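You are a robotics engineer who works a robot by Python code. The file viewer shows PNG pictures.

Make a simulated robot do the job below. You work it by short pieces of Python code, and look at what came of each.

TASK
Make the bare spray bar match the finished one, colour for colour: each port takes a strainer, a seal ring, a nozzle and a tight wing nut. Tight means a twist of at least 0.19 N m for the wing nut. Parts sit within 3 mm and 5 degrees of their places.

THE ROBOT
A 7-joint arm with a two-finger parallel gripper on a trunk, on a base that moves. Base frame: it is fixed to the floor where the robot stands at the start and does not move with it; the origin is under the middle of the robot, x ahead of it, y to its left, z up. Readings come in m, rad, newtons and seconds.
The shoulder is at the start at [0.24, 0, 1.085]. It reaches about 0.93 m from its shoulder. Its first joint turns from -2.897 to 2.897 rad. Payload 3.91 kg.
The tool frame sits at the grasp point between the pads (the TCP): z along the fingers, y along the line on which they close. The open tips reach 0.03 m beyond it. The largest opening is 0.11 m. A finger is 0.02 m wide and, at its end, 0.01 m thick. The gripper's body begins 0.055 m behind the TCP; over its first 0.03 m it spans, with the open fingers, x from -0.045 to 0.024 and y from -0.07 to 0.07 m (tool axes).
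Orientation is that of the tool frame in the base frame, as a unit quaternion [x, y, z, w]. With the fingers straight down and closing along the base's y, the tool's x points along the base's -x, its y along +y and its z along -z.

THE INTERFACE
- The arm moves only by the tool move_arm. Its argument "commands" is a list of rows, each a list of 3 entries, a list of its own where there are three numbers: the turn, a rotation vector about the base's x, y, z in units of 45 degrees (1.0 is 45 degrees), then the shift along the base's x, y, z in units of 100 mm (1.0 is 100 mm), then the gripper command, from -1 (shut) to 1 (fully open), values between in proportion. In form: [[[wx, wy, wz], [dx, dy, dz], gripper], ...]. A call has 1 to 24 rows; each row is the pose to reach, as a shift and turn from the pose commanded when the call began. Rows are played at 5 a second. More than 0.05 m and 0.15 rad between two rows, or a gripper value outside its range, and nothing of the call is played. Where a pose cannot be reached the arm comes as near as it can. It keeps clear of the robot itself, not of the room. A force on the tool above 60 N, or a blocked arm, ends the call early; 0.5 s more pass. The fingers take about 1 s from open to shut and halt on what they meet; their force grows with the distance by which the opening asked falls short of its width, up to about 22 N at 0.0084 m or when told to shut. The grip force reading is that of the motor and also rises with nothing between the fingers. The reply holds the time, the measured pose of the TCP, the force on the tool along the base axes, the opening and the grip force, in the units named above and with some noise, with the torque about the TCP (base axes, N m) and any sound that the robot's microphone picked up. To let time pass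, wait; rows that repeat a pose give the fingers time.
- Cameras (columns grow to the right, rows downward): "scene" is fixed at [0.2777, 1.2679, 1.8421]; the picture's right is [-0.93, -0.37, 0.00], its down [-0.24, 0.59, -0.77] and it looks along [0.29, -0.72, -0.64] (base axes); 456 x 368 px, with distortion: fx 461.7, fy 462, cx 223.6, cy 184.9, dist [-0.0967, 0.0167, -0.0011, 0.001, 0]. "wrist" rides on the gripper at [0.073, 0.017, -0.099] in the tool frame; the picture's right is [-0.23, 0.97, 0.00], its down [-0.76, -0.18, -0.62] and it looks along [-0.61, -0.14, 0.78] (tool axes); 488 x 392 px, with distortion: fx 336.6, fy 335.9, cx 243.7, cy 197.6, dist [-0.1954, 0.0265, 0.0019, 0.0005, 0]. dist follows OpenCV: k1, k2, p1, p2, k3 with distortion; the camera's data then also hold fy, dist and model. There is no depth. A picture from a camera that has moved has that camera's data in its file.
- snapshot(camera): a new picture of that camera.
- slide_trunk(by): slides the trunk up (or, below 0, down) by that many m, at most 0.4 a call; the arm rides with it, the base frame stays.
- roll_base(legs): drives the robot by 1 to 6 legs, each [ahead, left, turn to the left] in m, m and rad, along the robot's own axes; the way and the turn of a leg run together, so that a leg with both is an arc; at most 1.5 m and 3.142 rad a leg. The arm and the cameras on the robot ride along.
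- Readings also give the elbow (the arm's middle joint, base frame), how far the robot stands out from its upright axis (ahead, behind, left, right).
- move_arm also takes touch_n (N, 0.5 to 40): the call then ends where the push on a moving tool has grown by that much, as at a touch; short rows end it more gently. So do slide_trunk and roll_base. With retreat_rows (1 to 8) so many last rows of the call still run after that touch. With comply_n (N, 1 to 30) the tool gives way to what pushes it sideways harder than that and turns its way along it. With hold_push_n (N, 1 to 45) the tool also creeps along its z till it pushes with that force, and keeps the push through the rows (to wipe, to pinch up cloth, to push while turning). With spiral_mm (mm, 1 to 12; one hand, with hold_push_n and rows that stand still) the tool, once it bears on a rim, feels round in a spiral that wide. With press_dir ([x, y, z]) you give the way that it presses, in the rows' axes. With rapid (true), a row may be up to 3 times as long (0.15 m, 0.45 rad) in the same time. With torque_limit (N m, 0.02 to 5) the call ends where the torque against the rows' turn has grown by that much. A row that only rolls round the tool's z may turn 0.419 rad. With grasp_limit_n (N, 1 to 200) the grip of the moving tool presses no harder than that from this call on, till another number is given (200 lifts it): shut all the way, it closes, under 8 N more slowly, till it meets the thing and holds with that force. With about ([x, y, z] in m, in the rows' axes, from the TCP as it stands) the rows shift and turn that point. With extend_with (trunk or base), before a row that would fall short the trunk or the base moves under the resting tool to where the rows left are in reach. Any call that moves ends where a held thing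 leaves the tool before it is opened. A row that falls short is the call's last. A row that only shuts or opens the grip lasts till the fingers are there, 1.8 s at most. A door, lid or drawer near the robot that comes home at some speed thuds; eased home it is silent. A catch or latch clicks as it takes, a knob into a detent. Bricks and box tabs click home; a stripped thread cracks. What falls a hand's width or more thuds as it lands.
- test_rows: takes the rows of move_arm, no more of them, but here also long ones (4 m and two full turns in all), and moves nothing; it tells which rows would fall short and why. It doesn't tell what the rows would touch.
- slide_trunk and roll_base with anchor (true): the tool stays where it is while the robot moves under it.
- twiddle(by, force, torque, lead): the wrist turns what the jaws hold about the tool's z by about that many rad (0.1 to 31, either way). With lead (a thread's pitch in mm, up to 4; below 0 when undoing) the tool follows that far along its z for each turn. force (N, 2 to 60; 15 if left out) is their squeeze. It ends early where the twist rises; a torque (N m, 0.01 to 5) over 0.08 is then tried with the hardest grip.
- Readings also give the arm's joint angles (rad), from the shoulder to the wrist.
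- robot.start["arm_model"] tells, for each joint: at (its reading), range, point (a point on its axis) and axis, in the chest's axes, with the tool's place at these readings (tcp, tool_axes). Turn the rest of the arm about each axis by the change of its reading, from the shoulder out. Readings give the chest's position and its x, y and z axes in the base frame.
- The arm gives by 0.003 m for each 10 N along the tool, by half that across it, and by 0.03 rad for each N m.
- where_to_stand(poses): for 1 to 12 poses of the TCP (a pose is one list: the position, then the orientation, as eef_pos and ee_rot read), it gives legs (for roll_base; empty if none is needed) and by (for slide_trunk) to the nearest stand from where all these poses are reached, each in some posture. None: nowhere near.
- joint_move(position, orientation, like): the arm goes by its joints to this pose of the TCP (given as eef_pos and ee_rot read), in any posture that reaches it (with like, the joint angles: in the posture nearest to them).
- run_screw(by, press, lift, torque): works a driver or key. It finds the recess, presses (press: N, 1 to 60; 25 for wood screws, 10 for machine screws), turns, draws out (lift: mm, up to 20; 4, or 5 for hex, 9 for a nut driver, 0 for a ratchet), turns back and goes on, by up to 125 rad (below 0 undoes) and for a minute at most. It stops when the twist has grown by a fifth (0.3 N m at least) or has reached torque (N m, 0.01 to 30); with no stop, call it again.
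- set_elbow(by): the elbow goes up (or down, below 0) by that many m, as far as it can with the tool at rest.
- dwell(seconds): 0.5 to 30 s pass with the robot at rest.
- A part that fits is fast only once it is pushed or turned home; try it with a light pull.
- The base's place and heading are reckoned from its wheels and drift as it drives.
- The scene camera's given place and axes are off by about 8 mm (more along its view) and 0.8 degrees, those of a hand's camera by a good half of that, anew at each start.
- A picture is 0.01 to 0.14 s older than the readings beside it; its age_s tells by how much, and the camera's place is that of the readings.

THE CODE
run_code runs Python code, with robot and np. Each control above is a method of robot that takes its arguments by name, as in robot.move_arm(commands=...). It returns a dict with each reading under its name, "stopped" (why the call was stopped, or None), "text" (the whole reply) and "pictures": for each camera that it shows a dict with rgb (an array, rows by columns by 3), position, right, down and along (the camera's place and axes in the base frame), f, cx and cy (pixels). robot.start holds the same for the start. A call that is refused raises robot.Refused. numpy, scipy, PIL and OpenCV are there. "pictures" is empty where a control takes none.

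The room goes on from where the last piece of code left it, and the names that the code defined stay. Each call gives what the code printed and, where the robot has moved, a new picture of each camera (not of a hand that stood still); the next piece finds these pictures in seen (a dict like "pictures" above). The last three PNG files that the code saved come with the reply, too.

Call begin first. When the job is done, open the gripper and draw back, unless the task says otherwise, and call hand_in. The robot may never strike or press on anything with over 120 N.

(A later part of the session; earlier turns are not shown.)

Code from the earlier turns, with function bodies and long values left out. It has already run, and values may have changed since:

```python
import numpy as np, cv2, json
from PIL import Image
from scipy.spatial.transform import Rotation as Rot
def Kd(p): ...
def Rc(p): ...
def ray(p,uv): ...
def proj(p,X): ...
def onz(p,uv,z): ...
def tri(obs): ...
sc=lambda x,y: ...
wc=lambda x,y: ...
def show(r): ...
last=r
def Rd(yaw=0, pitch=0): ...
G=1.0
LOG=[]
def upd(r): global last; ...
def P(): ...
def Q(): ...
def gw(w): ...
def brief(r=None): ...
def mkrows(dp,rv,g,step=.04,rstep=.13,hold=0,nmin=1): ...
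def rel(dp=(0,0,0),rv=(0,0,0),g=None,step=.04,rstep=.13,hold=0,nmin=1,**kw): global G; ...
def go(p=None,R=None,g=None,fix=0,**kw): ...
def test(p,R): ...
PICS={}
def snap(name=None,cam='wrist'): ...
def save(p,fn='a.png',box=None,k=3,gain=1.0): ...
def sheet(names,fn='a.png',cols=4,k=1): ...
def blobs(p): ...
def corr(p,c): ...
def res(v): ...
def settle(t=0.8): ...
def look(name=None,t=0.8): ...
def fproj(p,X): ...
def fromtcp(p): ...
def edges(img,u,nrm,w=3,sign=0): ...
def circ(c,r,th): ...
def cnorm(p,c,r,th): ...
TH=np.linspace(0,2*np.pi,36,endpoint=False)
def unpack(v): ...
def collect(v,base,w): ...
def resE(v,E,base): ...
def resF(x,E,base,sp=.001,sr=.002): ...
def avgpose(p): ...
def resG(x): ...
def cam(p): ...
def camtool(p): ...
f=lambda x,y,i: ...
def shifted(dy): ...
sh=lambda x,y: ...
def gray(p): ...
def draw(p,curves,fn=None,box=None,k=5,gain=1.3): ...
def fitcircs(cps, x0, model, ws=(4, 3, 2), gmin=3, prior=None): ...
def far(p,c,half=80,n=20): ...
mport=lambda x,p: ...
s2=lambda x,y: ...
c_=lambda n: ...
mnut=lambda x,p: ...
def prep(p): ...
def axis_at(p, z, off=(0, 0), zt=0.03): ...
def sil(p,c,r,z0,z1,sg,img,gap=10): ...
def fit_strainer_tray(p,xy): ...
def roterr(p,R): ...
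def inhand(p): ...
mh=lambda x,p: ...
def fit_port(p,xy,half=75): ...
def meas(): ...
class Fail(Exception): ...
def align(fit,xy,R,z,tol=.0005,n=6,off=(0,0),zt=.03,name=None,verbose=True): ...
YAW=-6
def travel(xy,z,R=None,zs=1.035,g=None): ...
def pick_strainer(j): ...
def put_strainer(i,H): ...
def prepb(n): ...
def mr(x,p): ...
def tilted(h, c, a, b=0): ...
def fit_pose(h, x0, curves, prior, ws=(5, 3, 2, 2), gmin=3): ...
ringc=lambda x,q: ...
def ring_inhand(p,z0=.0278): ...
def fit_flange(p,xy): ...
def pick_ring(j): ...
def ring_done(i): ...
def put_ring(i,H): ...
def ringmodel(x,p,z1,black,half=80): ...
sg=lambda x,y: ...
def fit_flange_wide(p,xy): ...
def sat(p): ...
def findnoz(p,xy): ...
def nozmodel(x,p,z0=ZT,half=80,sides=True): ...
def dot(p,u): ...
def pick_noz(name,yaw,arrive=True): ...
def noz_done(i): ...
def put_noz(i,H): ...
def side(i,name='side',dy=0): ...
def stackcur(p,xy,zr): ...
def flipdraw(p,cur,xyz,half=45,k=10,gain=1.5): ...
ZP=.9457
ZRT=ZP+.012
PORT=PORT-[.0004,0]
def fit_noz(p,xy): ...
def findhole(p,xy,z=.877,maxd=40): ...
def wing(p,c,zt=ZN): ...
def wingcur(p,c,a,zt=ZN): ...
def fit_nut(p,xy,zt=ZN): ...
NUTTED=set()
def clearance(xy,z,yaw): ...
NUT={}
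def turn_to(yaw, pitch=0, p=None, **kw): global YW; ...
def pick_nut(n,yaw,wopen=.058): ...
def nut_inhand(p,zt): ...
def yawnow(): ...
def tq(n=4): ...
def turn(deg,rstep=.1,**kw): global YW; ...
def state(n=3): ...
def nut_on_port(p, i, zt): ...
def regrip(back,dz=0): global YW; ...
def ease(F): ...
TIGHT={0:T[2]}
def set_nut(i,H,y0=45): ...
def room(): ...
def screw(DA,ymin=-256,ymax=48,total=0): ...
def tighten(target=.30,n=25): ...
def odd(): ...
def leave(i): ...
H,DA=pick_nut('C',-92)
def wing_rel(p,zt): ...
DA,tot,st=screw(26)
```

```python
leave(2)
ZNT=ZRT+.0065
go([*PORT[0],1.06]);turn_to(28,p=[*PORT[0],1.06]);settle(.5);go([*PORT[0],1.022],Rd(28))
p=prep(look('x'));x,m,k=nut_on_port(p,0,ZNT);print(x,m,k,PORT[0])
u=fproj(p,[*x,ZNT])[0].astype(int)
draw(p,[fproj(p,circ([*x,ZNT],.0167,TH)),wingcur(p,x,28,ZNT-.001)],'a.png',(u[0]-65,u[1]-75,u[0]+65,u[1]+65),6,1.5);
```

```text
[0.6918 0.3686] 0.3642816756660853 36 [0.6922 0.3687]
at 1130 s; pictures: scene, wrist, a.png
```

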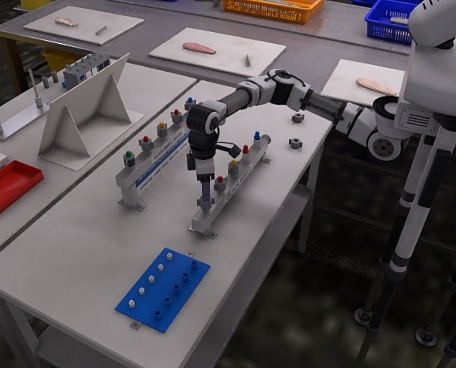

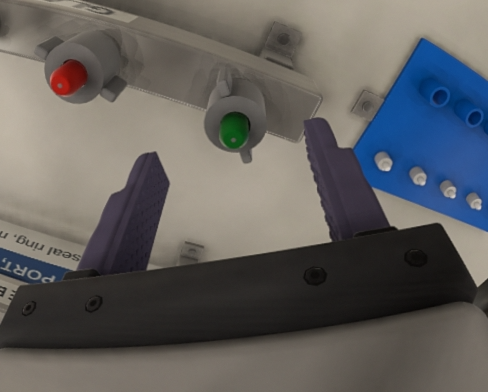

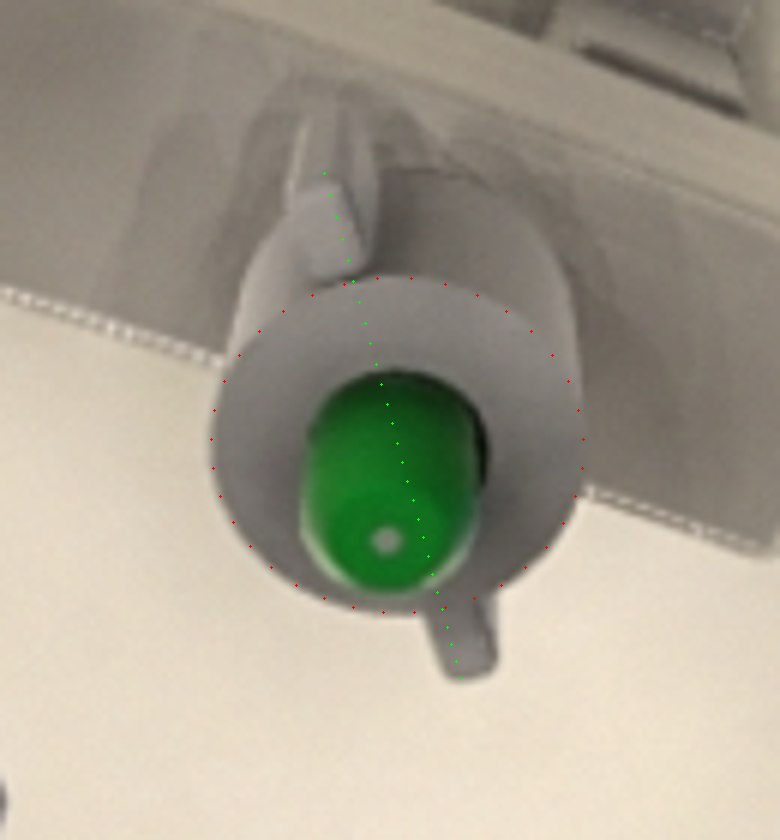

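```python
d=np.r_[x,0]-(p['T']+p['R'].apply([0,0,.02]));d[2]=.975-p['T'][2]
r=rel(d,step=.005,touch_n=5);brief()
if not r['stopped']:
    rel(g=-1,hold=3);T,F=state();ease(F)
    TIGHT[0]=tighten();print(TIGHT)
    leave(0)
turn_to(-6,p=[*PORT[0],1.06])
for i in (3,4):
    go([*PORT[i],1.06]);print(i,room())
    for y in (45,):
        rows=[[[0,0,(yy+6)/45],[0,0,-.85],G] for yy in (-6,45,0,-60,-120,-180,-220,-256)]
        print(robot.test_rows(commands=rows)['text'])
```

```text
t 1132.7 p [0.6925, 0.3705, 0.9746] ypr [27.9  0.2 -0.4] F [0.0, -0.5, 0.2] T [-0.02, 0.01, -0.01] w 0.0682 0.0 stop None q [0.194, 1.733, -1.489, 1.578, -1.408, 1.656, -2.236]
    joints allow a turn about the tool's z of: [5.411, -0.698]
yaw 27.9 p [0.6924 0.3705 0.9748] T [0.017 0.013 0.003] F [0.1 0.2 0.1] w 0.0335  []
yaw 27.0 p [0.6924 0.3705 0.9748] T [-0.037  0.04   0.283] F [ 0.3 -0.2  0.1] w 0.0335  []
yaw 25.7 p [0.6923 0.3705 0.9748] T [0.007 0.023 0.247] F [-0.1 -0.1  0. ] w 0.0334  []
yaw 23.7 p [0.6905 0.3694 0.9752] T [0.01  0.037 0.22 ] F [-1.3  0.4  0.1] w 0.0331  []
yaw 22.4 p [0.6903 0.3694 0.9751] T [-0.01  -0.017  0.177] F [-1.   2.5 -0.3] w 0.0328  []
yaw 20.8 p [0.6904 0.3694 0.9752] T [-0.017  0.01   0.173] F [-3.   1.6  0. ] w 0.0326  []
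yaw 19.5 p [0.6903 0.3694 0.9751] T [ 0.007 -0.013  0.18 ] F [-0.8  2.5  0.2] w 0.0328  []
yaw 17.6 p [0.6908 0.3696 0.9752] T [-0.013  0.043  0.123] F [-3.   1.7  0.4] w 0.0322  []
yaw 16.0 p [0.6907 0.3695 0.9752] T [0.023 0.023 0.113] F [-3.   1.8  0.2] w 0.0324  []
yaw 14.5 p [0.6906 0.3695 0.9752] T [-0.013  0.03   0.103] F [-3.2  2.   0.5] w 0.0321  []
yaw 13.2 p [0.6908 0.3696 0.9753] T [-0.053  0.037  0.063] F [-2.9  2.2  0.4] w 0.0319  []
yaw 11.3 p [0.6907 0.3696 0.9752] T [-0.01   0.02  -0.013] F [-3.2  0.3  0.4] w 0.0315  []
yaw 10.1 p [0.6907 0.3696 0.9752] T [0.01  0.007 0.01 ] F [-0.7  2.6  2.3] w 0.0311  []
yaw 8.5 p [0.6904 0.3696 0.9752] T [0.137 0.077 0.037] F [-1.2  2.7  2.2] w 0.0309  []
yaw 7.6 p [0.6904 0.3695 0.9752] T [0.007 0.007 0.267] F [-0.6  2.8  0.2] w 0.0309  []
yaw 5.6 p [0.6903 0.3696 0.9752] T [0.15 0.04 0.28] F [-1.   2.6 -0.2] w 0.0309  []
yaw 4.4 p [0.6904 0.3696 0.9752] T [ 0.007 -0.017  0.293] F [-3.8  1.5  0. ] w 0.0309  []
yaw 4.2 p [0.6904 0.3695 0.9752] T [0.036 0.031 0.28 ] F [-3.6  1.5 -0.1] w 0.0309  []
yaw 3.0 p [0.6905 0.3696 0.9752] T [0.07  0.057 0.31 ] F [-3.7  1.2  0.2] w 0.0309  []
yaw 2.9 p [0.6905 0.3696 0.9752] T [0.062 0.062 0.277] F [-4.   1.3  0. ] w 0.0309  []
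yaw 1.5 p [0.6905 0.3696 0.9752] T [0.077 0.03  0.347] F [-4.2  1.4 -0.1] w 0.0309  []
yaw 1.5 p [0.6905 0.3696 0.9752] T [0.139 0.029 0.268] F [-4.2  1.1  0.1] w 0.0309  []
yaw 0.0 p [0.6905 0.3696 0.9752] T [0.037 0.007 0.32 ] F [-0.8  3.2  0.1] w 0.0309  []
yaw 0.0 p [0.6905 0.3696 0.9752] T [0.021 0.004 0.296] F [-1.2  3.2  0.2] w 0.0309  []
{0: np.float64(0.29625), 1: np.float64(0.32999999999999996), 2: np.float64(0.31875)}
3 [5.061, -1.047]
every row is in reach
4 [1.745, -0.873]
every row is in reach
at 1203 s; pictures: scene, wrist
```

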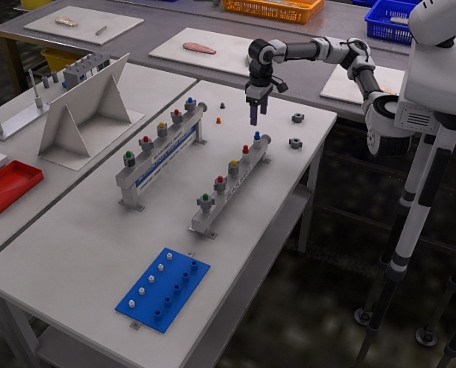

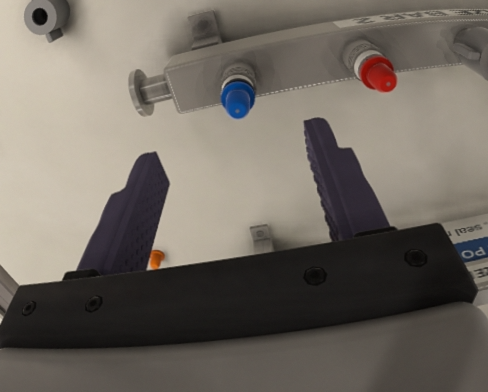

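```python
print([t for t in odd() if not t.startswith('out of')])
H,DA=pick_nut('D',-18);print(H,DA)
zb=set_nut(3,H,40)
```

```text
[]
 clearance ('port4', np.float64(0.084))
 seen [ 0.5476 -0.1349] wings (175.0, np.float64(13.648868273446446))
!! go: None [-0.0025  0.0002 -0.0024]
  obj [ 0.5487 -0.1348] fit 0.06/30 d [-1.65  0.93 -9.96] rot [-0.09 -0.08  0.2 ]
  obj [ 0.5489 -0.1351] fit 0.04/30 d [0.13 0.69 0.4 ] rot [-0.08 -0.01  0.19]
  obj [ 0.549  -0.1346] fit 0.06/30 d [ 0.36  0.27 -2.28] rot [-0.09 -0.02  0.22]
 wings vs hand 13.0
 in tool [ 0.0004 -0.0003  0.009 ] 0.05274465781606369
 width 0.0328 22.2
 in hand: hole [-0.0003  0.0002  0.008 ] 0.07342579171170321 30 bottom rim [-0.0004  0.0001] 0.040924978127472325 25
[0.0003 0.0002 0.037 ] 13.0
t 1227.0 p [0.664, 0.0997, 1.0324] ypr [40.   0.3 -0. ] F [-0.1, 1.1, -0.4] T [-0.02, -0.03, 0.02] w 0.0328 21.8 stop None q [0.92, 1.759, -1.288, 1.984, -1.279, 1.749, -2.728]
    joints allow a turn about the tool's z of: [5.76, -0.175]
  obj [0.6645 0.1012] fit 0.08/30 d [  0.35   0.92 -12.49] rot [ 0.11 -0.08 -0.2 ]
  obj [0.6643 0.1006] fit 0.05/30 d [-0.22 -0.43  0.09] rot [ 0.12 -0.1  -0.16]
t 1234.4 p [0.6639, 0.1006, 0.9798] ypr [40.2  0.2  0.1] F [0.1, 0.1, -0.2] T [0.01, 0.05, 0.0] w 0.0328 21.9 stop None q [0.93, 1.705, -1.386, 2.037, -1.363, 1.676, -2.719]
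    mean force: [-0.17, -0.19, 0.41]
nut bottom 0.9428176062018243 stopped in row 22: the force on the tool changed by as much as was asked; the commanded pose now lies on the row's line, as far along as the tool got
at 1234 s; pictures: scene, wrist, a.png, b.png
```

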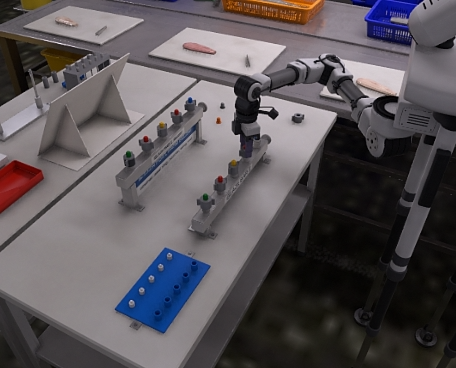

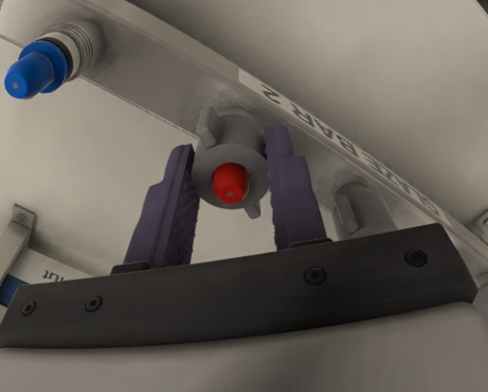

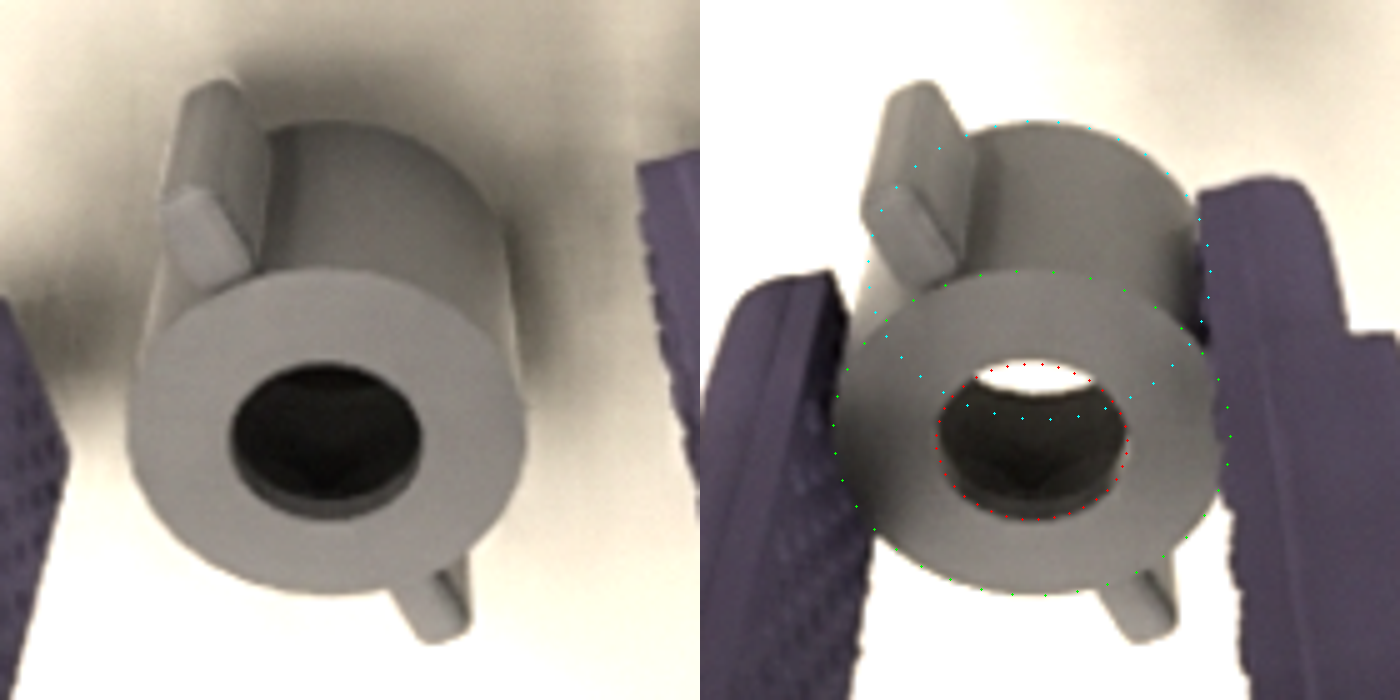

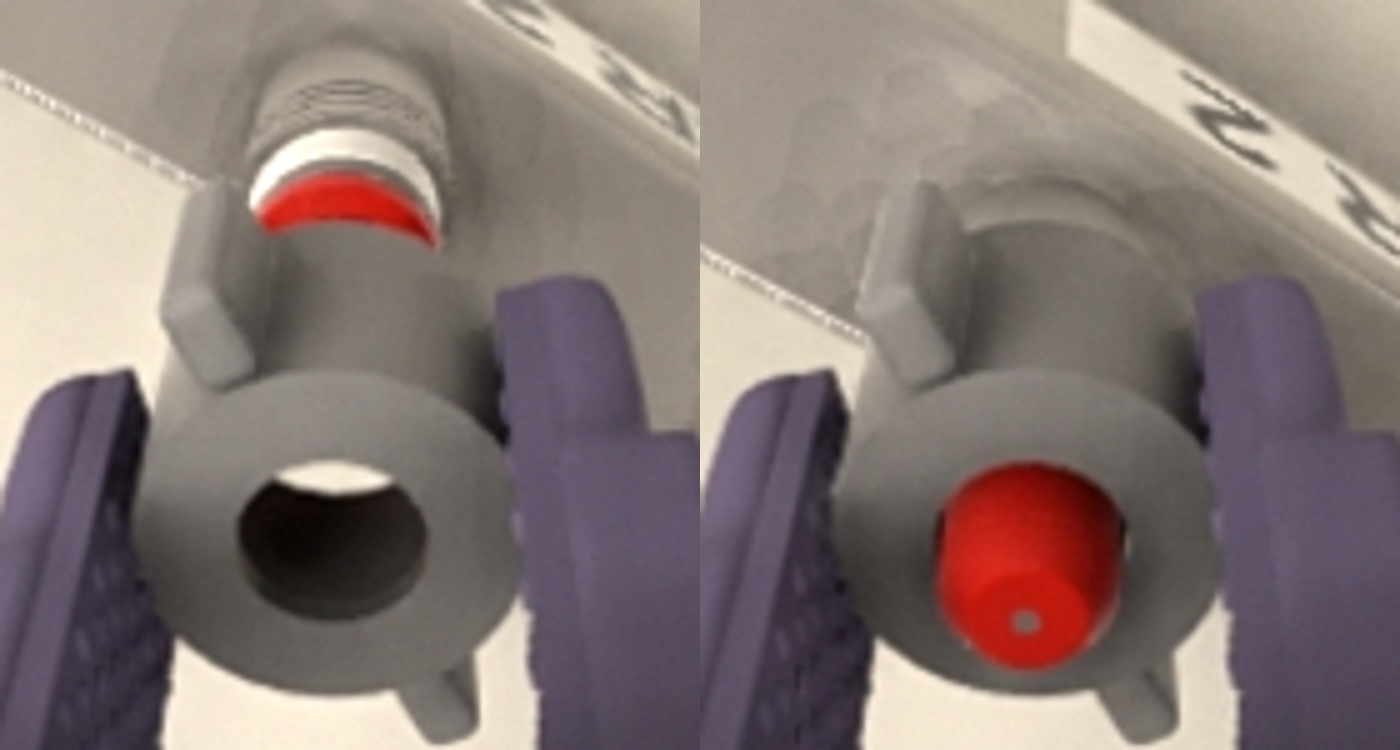

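```python
def screw(DA,ymin=-256,ymax=48,total=0):
    for stroke in range(8):
        while yawnow()-ymin>8:
            y0=yawnow();d=min(60 if total<560 else 40,y0-ymin)
            r=turn(-d,rstep=.1 if total<560 else .06,hold_push_n=4,torque_limit=.15 if total<640 else .12);total+=y0-yawnow();print('tot %.0f'%total,end=' ');T,F=state(2)
            if r['stopped'] or T[2]>.12: return DA,total,r['stopped']
            if y0-yawnow()<d-4: raise Fail('fell short')
            if np.linalg.norm(F)>14: raise Fail('force')
            ease(F)
        if total>1000: raise Fail('never tight')
        y=yawnow();b=max(b for b in range(90,int(ymax-y)+1) if 20<=abs((DA-b+90)%180-90)<=24)
        DA=(DA-b+90)%180-90;T,F=regrip(b);ease(F)
DA,tot,st=screw(DA,ymax=40);print(DA,tot,st)
if tot>450: TIGHT[3]=tighten(n=30)
look('x');save(PICS['x'],'a.png',(150,70,320,240),5,1.5);print([t for t in odd() if not t.startswith('out of')])
```

```text
tot 60 yaw -19.8 p [0.6639 0.1007 0.9793] T [0.01  0.035 0.04 ] F [-3.7  2.7  2.2] w 0.0328  []
tot 120 yaw -80.0 p [0.6625 0.1012 0.9788] T [ 0.   -0.03  0.02] F [-0.2  0.4  3.2] w 0.0328  []
tot 180 yaw -140.0 p [0.6636 0.1019 0.9788] T [-0.015  0.025  0.075] F [ 0.7 -0.1  3.3] w 0.0324  []
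tot 240 yaw -199.9 p [0.6637 0.1018 0.9783] T [0.01  0.015 0.025] F [0.6 0.9 3.2] w 0.0324  []
tot 296 yaw -255.9 p [0.6633 0.1014 0.9772] T [0.015 0.04  0.035] F [0.7 0.7 3.2] w 0.0322  []
 regripped 0.0309 yaw -38.9 p [0.6632 0.0998 0.977 ] T [-0.02   0.017 -0.01 ] F [-0.1  0.1  0. ] w 0.0309  []
tot 356 yaw -98.9 p [0.6638 0.1012 0.9758] T [-0.03   0.095  0.045] F [ 0.3 -0.   4.9] w 0.0309  []
tot 416 yaw -158.9 p [0.6637 0.1013 0.9753] T [-0.04  0.03  0.04] F [0.4 0.1 3. ] w 0.0309  []
tot 476 yaw -219.0 p [0.6628 0.1021 0.9743] T [-0.025  0.04   0.055] F [ 1.  -0.6  5.4] w 0.0309  []
tot 513 yaw -256.0 p [0.6628 0.1022 0.974 ] T [-0.01   0.01   0.055] F [ 0.8 -0.   3.1] w 0.0309  []
 regripped 0.0309 yaw -76.0 p [0.6636 0.1016 0.9727] T [ 0.013  0.01  -0.003] F [ 0.  -0.1  0.1] w 0.0309  []
tot 573 yaw -136.0 p [0.6645 0.101  0.9732] T [-0.04  0.02  0.01] F [1.  0.  5.4] w 0.0309  []
tot 613 yaw -175.9 p [0.6646 0.1009 0.9729] T [-0.045  0.035  0.03 ] F [ 0.8 -0.1  5. ] w 0.0309  []
tot 653 yaw -216.0 p [0.6645 0.1017 0.9721] T [0.   0.01 0.03] F [1.  0.1 3.5] w 0.0309  []
tot 692 yaw -255.8 p [0.6645 0.1016 0.9718] T [-0.005  0.035  0.045] F [1.3 0.2 5.6] w 0.0309  []
 regripped 0.0311 yaw -76.2 p [0.6637 0.1017 0.9703] T [-0.02   0.003  0.017] F [1.  0.2 0.2] w 0.0311  []
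tot 700 yaw -83.3 p [0.6637 0.1017 0.9702] T [ 0.005 -0.015 -0.15 ] F [ 0.3 -0.3 -0.2] w 0.0311 stopped in row 3: the torque grew by the amount asked; the commanded pose is now the measured one []
-24.0 699.6515628324163 stopped in row 3: the torque grew by the amount asked; the commanded pose is now the measured one
yaw -84.2 p [0.6637 0.1017 0.9702] T [-0.023  0.037  0.163] F [ 0.2 -0.1  0.1] w 0.0311  []
yaw -85.5 p [0.6637 0.1017 0.9702] T [ 0.    -0.007  0.14 ] F [0.  0.1 0.1] w 0.0311  []
yaw -87.0 p [0.6636 0.1017 0.9702] T [-0.037 -0.057  0.15 ] F [-3.  -1.1 -0.1] w 0.0311  []
yaw -88.7 p [0.6636 0.1018 0.9702] T [-0.037 -0.033  0.2  ] F [0.3 0.3 0.2] w 0.0311  []
yaw -89.8 p [0.6636 0.1018 0.9702] T [-0.057 -0.037  0.19 ] F [-0.1  0.2 -0.1] w 0.0311  []
yaw -91.6 p [0.6636 0.1018 0.9702] T [-0.04  -0.013  0.177] F [ 0.2 -0.1 -0.1] w 0.0311  []
yaw -92.8 p [0.6636 0.1018 0.9702] T [-0.08   0.007  0.24 ] F [0.3 0.1 0. ] w 0.0311  []
yaw -94.5 p [0.6636 0.1018 0.9702] T [-0.07  -0.01   0.243] F [ 0.2 -0.  -0.1] w 0.0311  []
yaw -96.0 p [0.6636 0.1019 0.9702] T [-0.057  0.017  0.223] F [-0.   0.1  0. ] w 0.0311  []
yaw -97.5 p [0.6636 0.1018 0.9702] T [-0.027  0.01   0.267] F [ 0.2 -0.2  0.3] w 0.0311  []
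yaw -98.9 p [0.6636 0.1019 0.9702] T [0.003 0.087 0.32 ] F [ 0.2 -0.   0. ] w 0.0311  []
yaw -98.9 p [0.6636 0.1019 0.9702] T [-0.019  0.051  0.279] F [ 0.2 -0.1  0.1] w 0.0311  []
yaw -100.3 p [0.6637 0.1019 0.9701] T [0.007 0.033 0.313] F [ 0.1 -0.3  0. ] w 0.0311  []
yaw -100.3 p [0.6637 0.1019 0.9701] T [-0.004  0.041  0.288] F [ 0.1 -0.3  0.1] w 0.0311  []
[]
at 1346 s; pictures: scene, wrist, a.png
```

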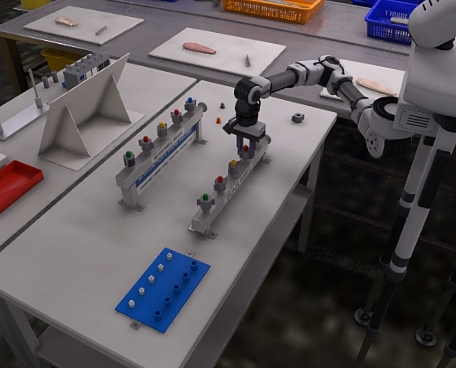

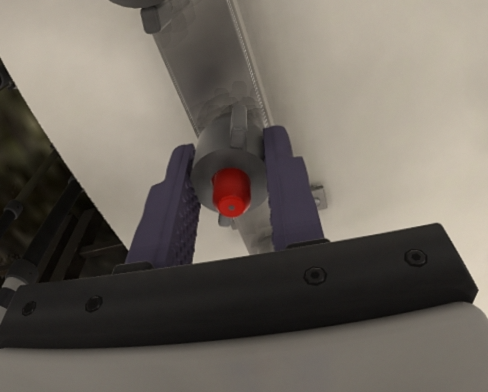

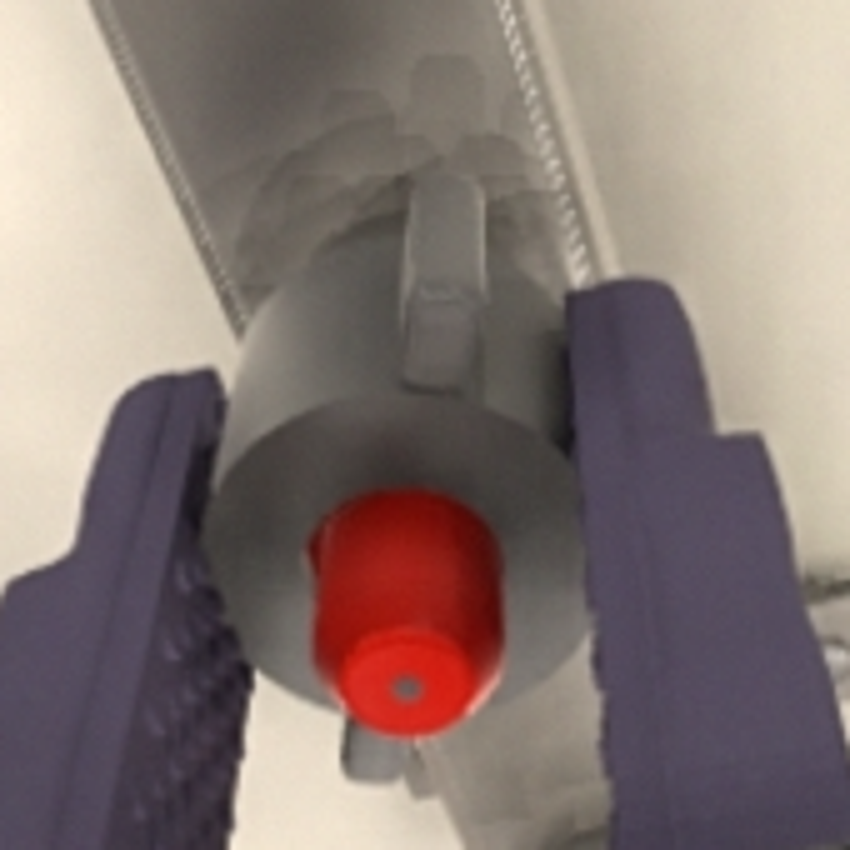

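```python
leave(3);turn_to(-6,p=[*PORT[3],1.08])
r=upd(robot.roll_base(legs=[[0,-0.15,0]]));settle(1.5);brief()
go([*PORT[4],1.06],Rd(-6));settle(.5);go([*PORT[4],1.025],Rd(-6));print(room())
p=prep(look('x'));x,m,k=fit_flange_wide(p,PORT[4]);print(x,x-PORT[4],m,k)
draw(p,[fproj(p,circ([*x,z],.011,TH)) for z in (ZP,)],'a.png',(180,60,290,170),6)
rel([0,0,.04])
for y in (12,-124):
    rows=[[[0,0,(y+6)/45*f],list((np.r_[NUT['E'][0],z]-P())/.1),G] for f,z in ((0,1.06),(1,1.06),(1,.888))];print(y,robot.test_rows(commands=rows)['text'])
```

```text
t 1355.8 p [0.6635, -0.0517, 1.0787] ypr [-6.  -0.1  0.1] F [-0.1, -0.7, 0.0] T [0.01, 0.02, 0.0] w 0.068 0.2 stop None q [0.913, 1.827, -1.208, 1.918, -1.197, 1.806, -1.946]
    mean force: [0.08, 0.34, -0.12]
[4.887, -1.222]
[0.6541 0.0112] [-0.0005  0.0005] 0.0728533353442787 29
12 every row is in reach
-124 every row is in reach
at 1359 s; pictures: scene, wrist, a.png
```

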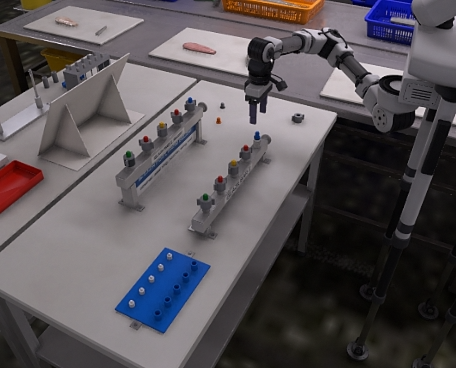

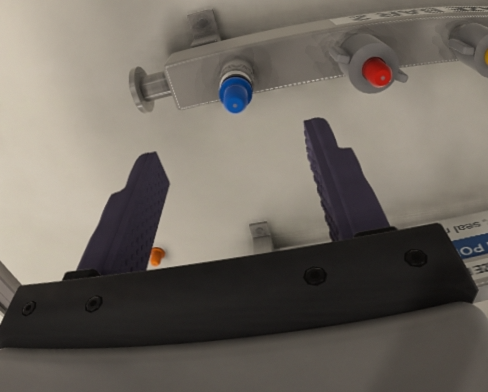

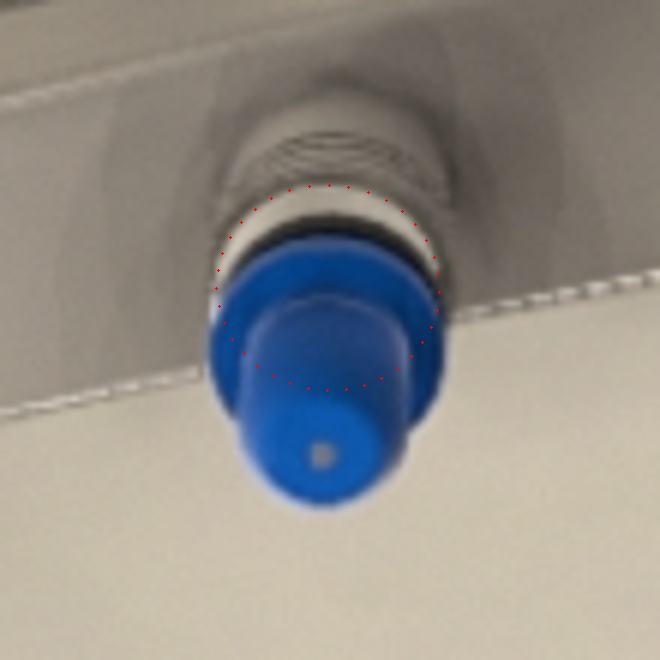

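```python
YW=-6
H,DA=pick_nut('E',11);print(H,DA)
zb=set_nut(4,H,42)
```

```text
clearance ('port4', np.float64(0.231))
 seen [ 0.5829 -0.3123] wings (36.0, np.float64(17.14871916669393))
  obj [ 0.5845 -0.3119] fit 0.06/30 d [ 0.8  -0.28 -9.16] rot [-0.13  0.09  0.05]
  obj [ 0.5839 -0.3127] fit 0.05/30 d [-0.25 -0.65  0.38] rot [0.34 0.21 0.  ]
  obj [ 0.5829 -0.3129] fit 0.06/30 d [-0.31  0.68 -1.5 ] rot [0.38 0.27 0.06]
  obj [ 0.5836 -0.3119] fit 0.06/30 d [ 0.52 -0.27 -1.3 ] rot [-0.17  0.08 -0.03]
 wings vs hand 24.0
 in tool [-0.0011 -0.0004  0.0093] 0.05952193334701029
 width 0.031 21.8
 in hand: hole [0.001  0.     0.0081] 0.12841058364519656 29 bottom rim [0.0007 0.0001] 0.07044962810855304 29
[-0.0008  0.      0.0373] 24.0
t 1385.6 p [0.6545, 0.0112, 1.0311] ypr [42.1 -0.1  0.1] F [-0.2, -0.1, 0.1] T [0.02, -0.05, -0.02] w 0.031 21.8 stop None q [0.789, 1.803, -1.311, 1.981, -1.253, 1.707, -2.635]
    joints allow a turn about the tool's z of: [5.76, -0.349]
  obj [0.6543 0.0111] fit 0.05/29 d [ -1.64  -0.84 -11.42] rot [-0.25  0.19 -0.06]
  obj [0.6538 0.011 ] fit 0.08/29 d [ 0.04 -0.27 -1.19] rot [-0.28  0.21 -0.07]
t 1393.4 p [0.653, 0.011, 0.9796] ypr [42.1 -0.3  0.2] F [0.0, 0.1, 0.4] T [0.09, 0.06, 0.02] w 0.031 21.7 stop None q [0.798, 1.737, -1.401, 2.039, -1.346, 1.639, -2.62]
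    mean force: [0.02, 0.47, -0.09]
nut bottom 0.9423398090486798 stopped in row 23: the force on the tool changed by as much as was asked; the commanded pose now lies on the row's line, as far along as the tool got
at 1393 s; pictures: scene, wrist, a.png, b.png
```

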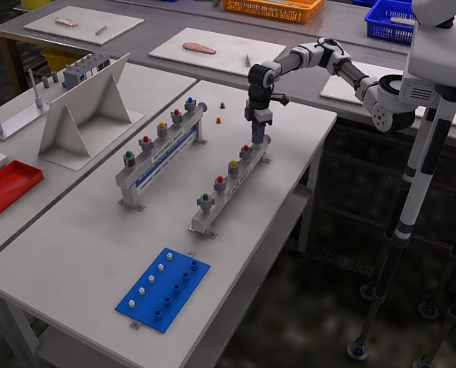

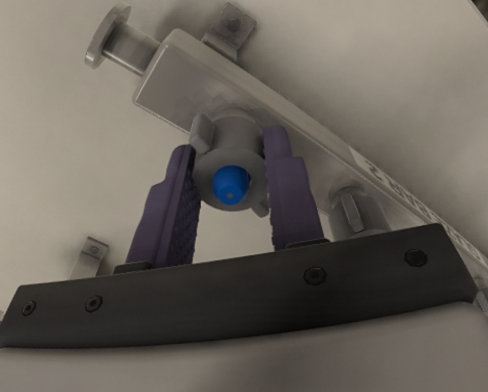

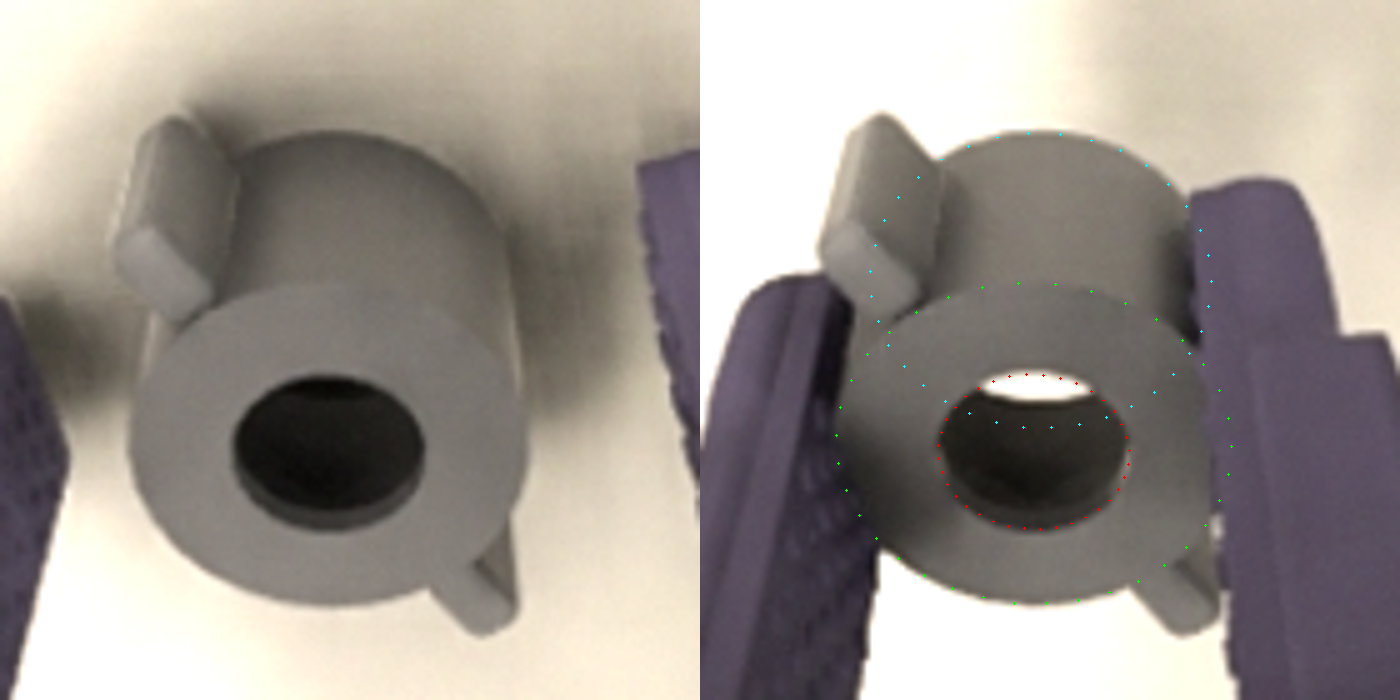

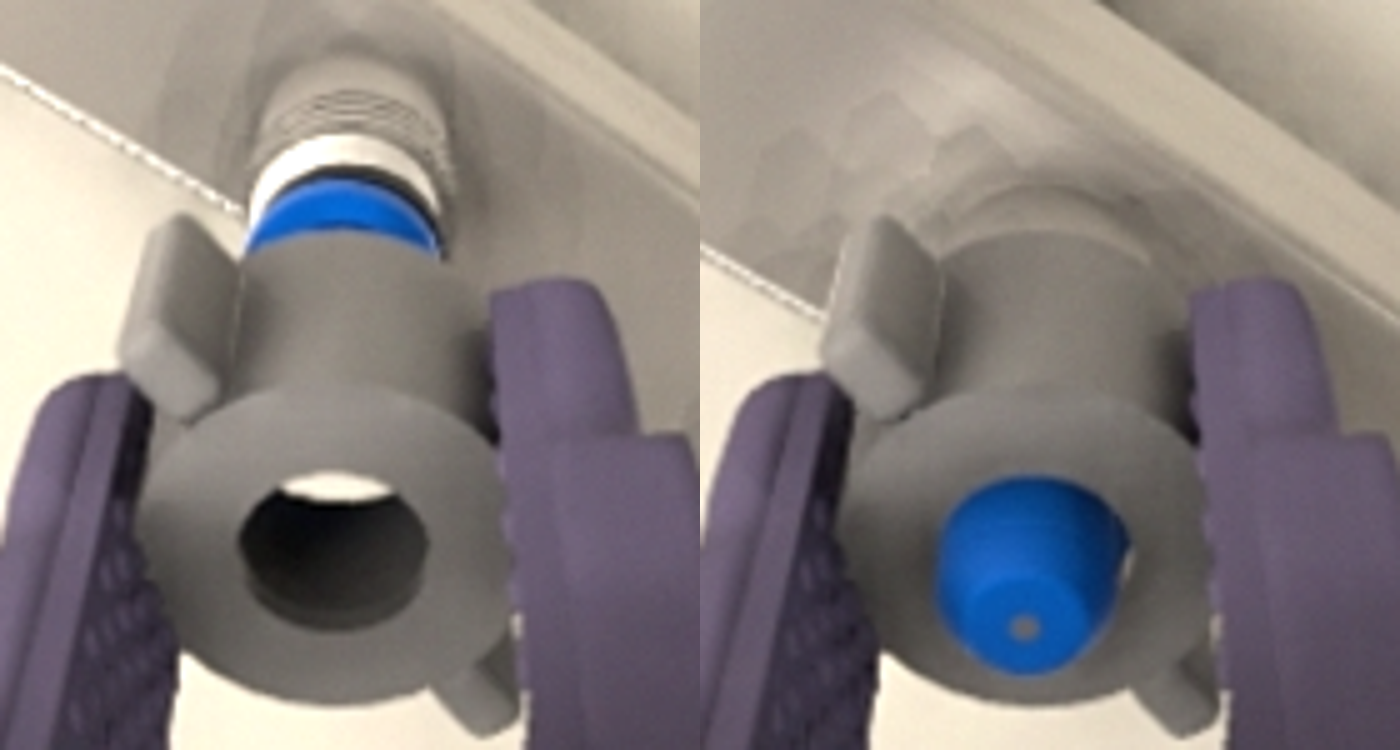

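```python
DA,tot,st=screw(23,ymin=-260,ymax=54);print(DA,tot,st)
if tot>450: TIGHT[4]=tighten(n=30)
look('x');save(PICS['x'],'a.png',(150,70,320,240),5,1.5);print([t for t in odd() if not t.startswith('out of')],TIGHT)
```

```text
tot 60 yaw -17.9 p [0.6536 0.0115 0.9781] T [-0.01  0.03  0.02] F [-0.4  2.5  4.5] w 0.031  []
tot 120 yaw -77.8 p [0.6524 0.0129 0.9782] T [-0.075  0.02   0.02 ] F [0.9 6.4 4.3] w 0.031  []
tot 180 yaw -137.8 p [0.6535 0.0124 0.9759] T [0.005 0.045 0.035] F [5.5 2.5 4.8] w 0.031  []
tot 240 yaw -198.3 p [0.6545 0.0108 0.9775] T [-0.005  0.04   0.05 ] F [ 4.1 -0.9  3.2] w 0.031  []
tot 300 yaw -258.2 p [0.6537 0.0114 0.9765] T [-0.015  0.215  0.04 ] F [-0.2 -3.6  3.1] w 0.031  []
 regripped 0.0312 yaw -30.9 p [0.6541 0.0107 0.9757] T [ 0.017  0.01  -0.01 ] F [1.  1.5 0. ] w 0.0312  []
tot 360 yaw -90.9 p [0.6535 0.0103 0.9753] T [ 0.055 -0.04   0.04 ] F [-2.5 -1.3  2.9] w 0.0311  []
tot 420 yaw -150.7 p [0.6524 0.0117 0.9751] T [-0.015 -0.01   0.01 ] F [-3.   1.1  2.7] w 0.031  []
tot 480 yaw -210.6 p [0.6535 0.012  0.9744] T [-0.03   0.03   0.025] F [-0.3  2.6  4.7] w 0.031  []
tot 529 yaw -260.0 p [0.6523 0.0132 0.9732] T [-0.025  0.065  0.02 ] F [-0.4  2.5  2.5] w 0.031  []
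 regripped 0.0309 yaw 53.5 p [0.6531 0.0107 0.9717] T [0.003 0.013 0.   ] F [-1.2  1.1  0.1] w 0.0309  []
tot 589 yaw -6.4 p [0.6538 0.0115 0.9711] T [0.    0.025 0.02 ] F [0.1 0.7 2.6] w 0.0309  []
tot 629 yaw -46.6 p [0.6538 0.0116 0.9707] T [0.02  0.03  0.045] F [0.5 1.1 3.1] w 0.0309  []
tot 669 yaw -86.3 p [0.653  0.011  0.9703] T [0.   0.02 0.02] F [0.6 0.2 5.2] w 0.0309  []
tot 702 yaw -119.2 p [0.6531 0.011  0.97  ] T [ 0.01  -0.01  -0.195] F [0.5 0.2 0.2] w 0.0309 stopped in row 11: the torque grew by the amount asked; the commanded pose is now the measured one []
22 701.8798340528577 stopped in row 11: the torque grew by the amount asked; the commanded pose is now the measured one
yaw -120.2 p [0.6531 0.011  0.97  ] T [-0.007  0.003  0.167] F [ 0.2 -0.3  0. ] w 0.0309  []
yaw -121.4 p [0.6532 0.011  0.97  ] T [0.017 0.    0.187] F [-0.2 -0.1 -0.1] w 0.0309  []
yaw -123.0 p [0.6532 0.011  0.97  ] T [-0.003  0.013  0.213] F [ 0.1 -0.1  0. ] w 0.0309  []
yaw -124.5 p [0.6532 0.011  0.97  ] T [0.003 0.01  0.233] F [ 0.2 -0.2 -0.1] w 0.0309  []
yaw -125.9 p [0.6532 0.011  0.97  ] T [ 0.007 -0.01   0.243] F [ 0.2 -0.   0.1] w 0.0309  []
yaw -127.2 p [0.6532 0.011  0.97  ] T [0.    0.017 0.243] F [ 0.5 -0.2 -0. ] w 0.0309  []
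yaw -128.7 p [0.6532 0.011  0.9699] T [-0.02   0.003  0.29 ] F [ 0.2 -0.1 -0.1] w 0.0309  []
yaw -128.7 p [0.6532 0.011  0.9699] T [-0.001 -0.001  0.269] F [ 0.2 -0.2  0.2] w 0.0309  []
yaw -130.3 p [0.6532 0.011  0.9699] T [-0.017  0.007  0.33 ] F [ 0.3 -0.1 -0.1] w 0.0309  []
yaw -130.3 p [0.6532 0.011  0.9699] T [-0.011 -0.004  0.309] F [ 0.2 -0.1  0. ] w 0.0309  []
[] {0: np.float64(0.29625), 1: np.float64(0.32999999999999996), 2: np.float64(0.31875), 3: np.float64(0.28750000000000003), 4: np.float64(0.3087500000000001)}
at 1490 s; pictures: scene, wrist, a.png
```

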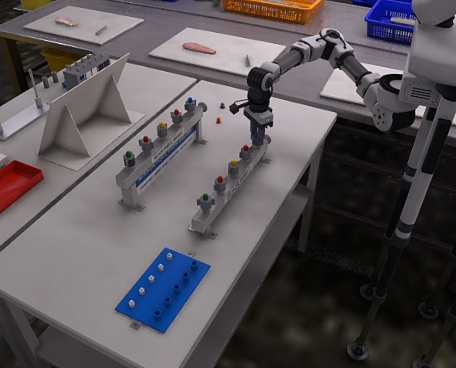

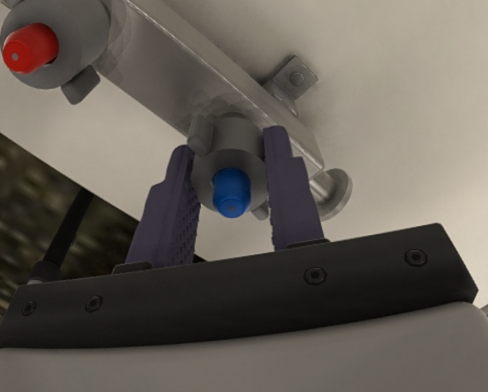

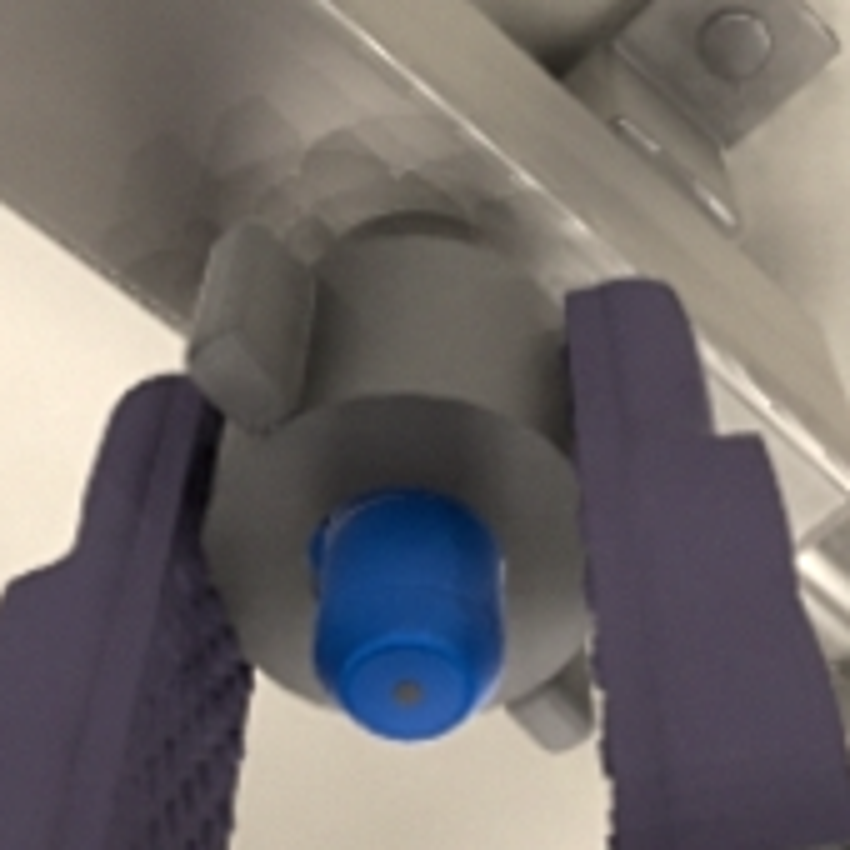

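```python
leave(4);turn_to(-6,p=[*PORT[4],1.08]);rel(g=1)
ims=[];full=[]
for i in (3,1):
    xy=PORT[i]+Rot.from_euler('z',YAW,degrees=True).apply([-.06,-.01,0])[:2]
    test([*xy,1.06],Rd(YAW,-35));go([*xy,1.06],Rd(YAW,-35));p=prep(look('fin%d'%i));full.append(np.clip(p['rgb'][::-1,::-1]*1.25,0,255).astype(np.uint8))
    for j in (i+1,i,i-1):
        ims.append(flipdraw(p,stackcur(p,PORT[j],[(ZRT+.022,.005),(ZRT+.007,.0167),(ZRT+.007-.028,.0167)]),[*PORT[j],.955],42,6))
Image.fromarray(np.vstack([np.hstack(ims[:3][::-1]),np.hstack(ims[3:][::-1])])).save('a.png')
save(np.hstack(full[::-1]),'b.png',k=2)
```

```text
every row is in reach
every row is in reach
at 1503 s; pictures: scene, wrist, a.png, b.png
```

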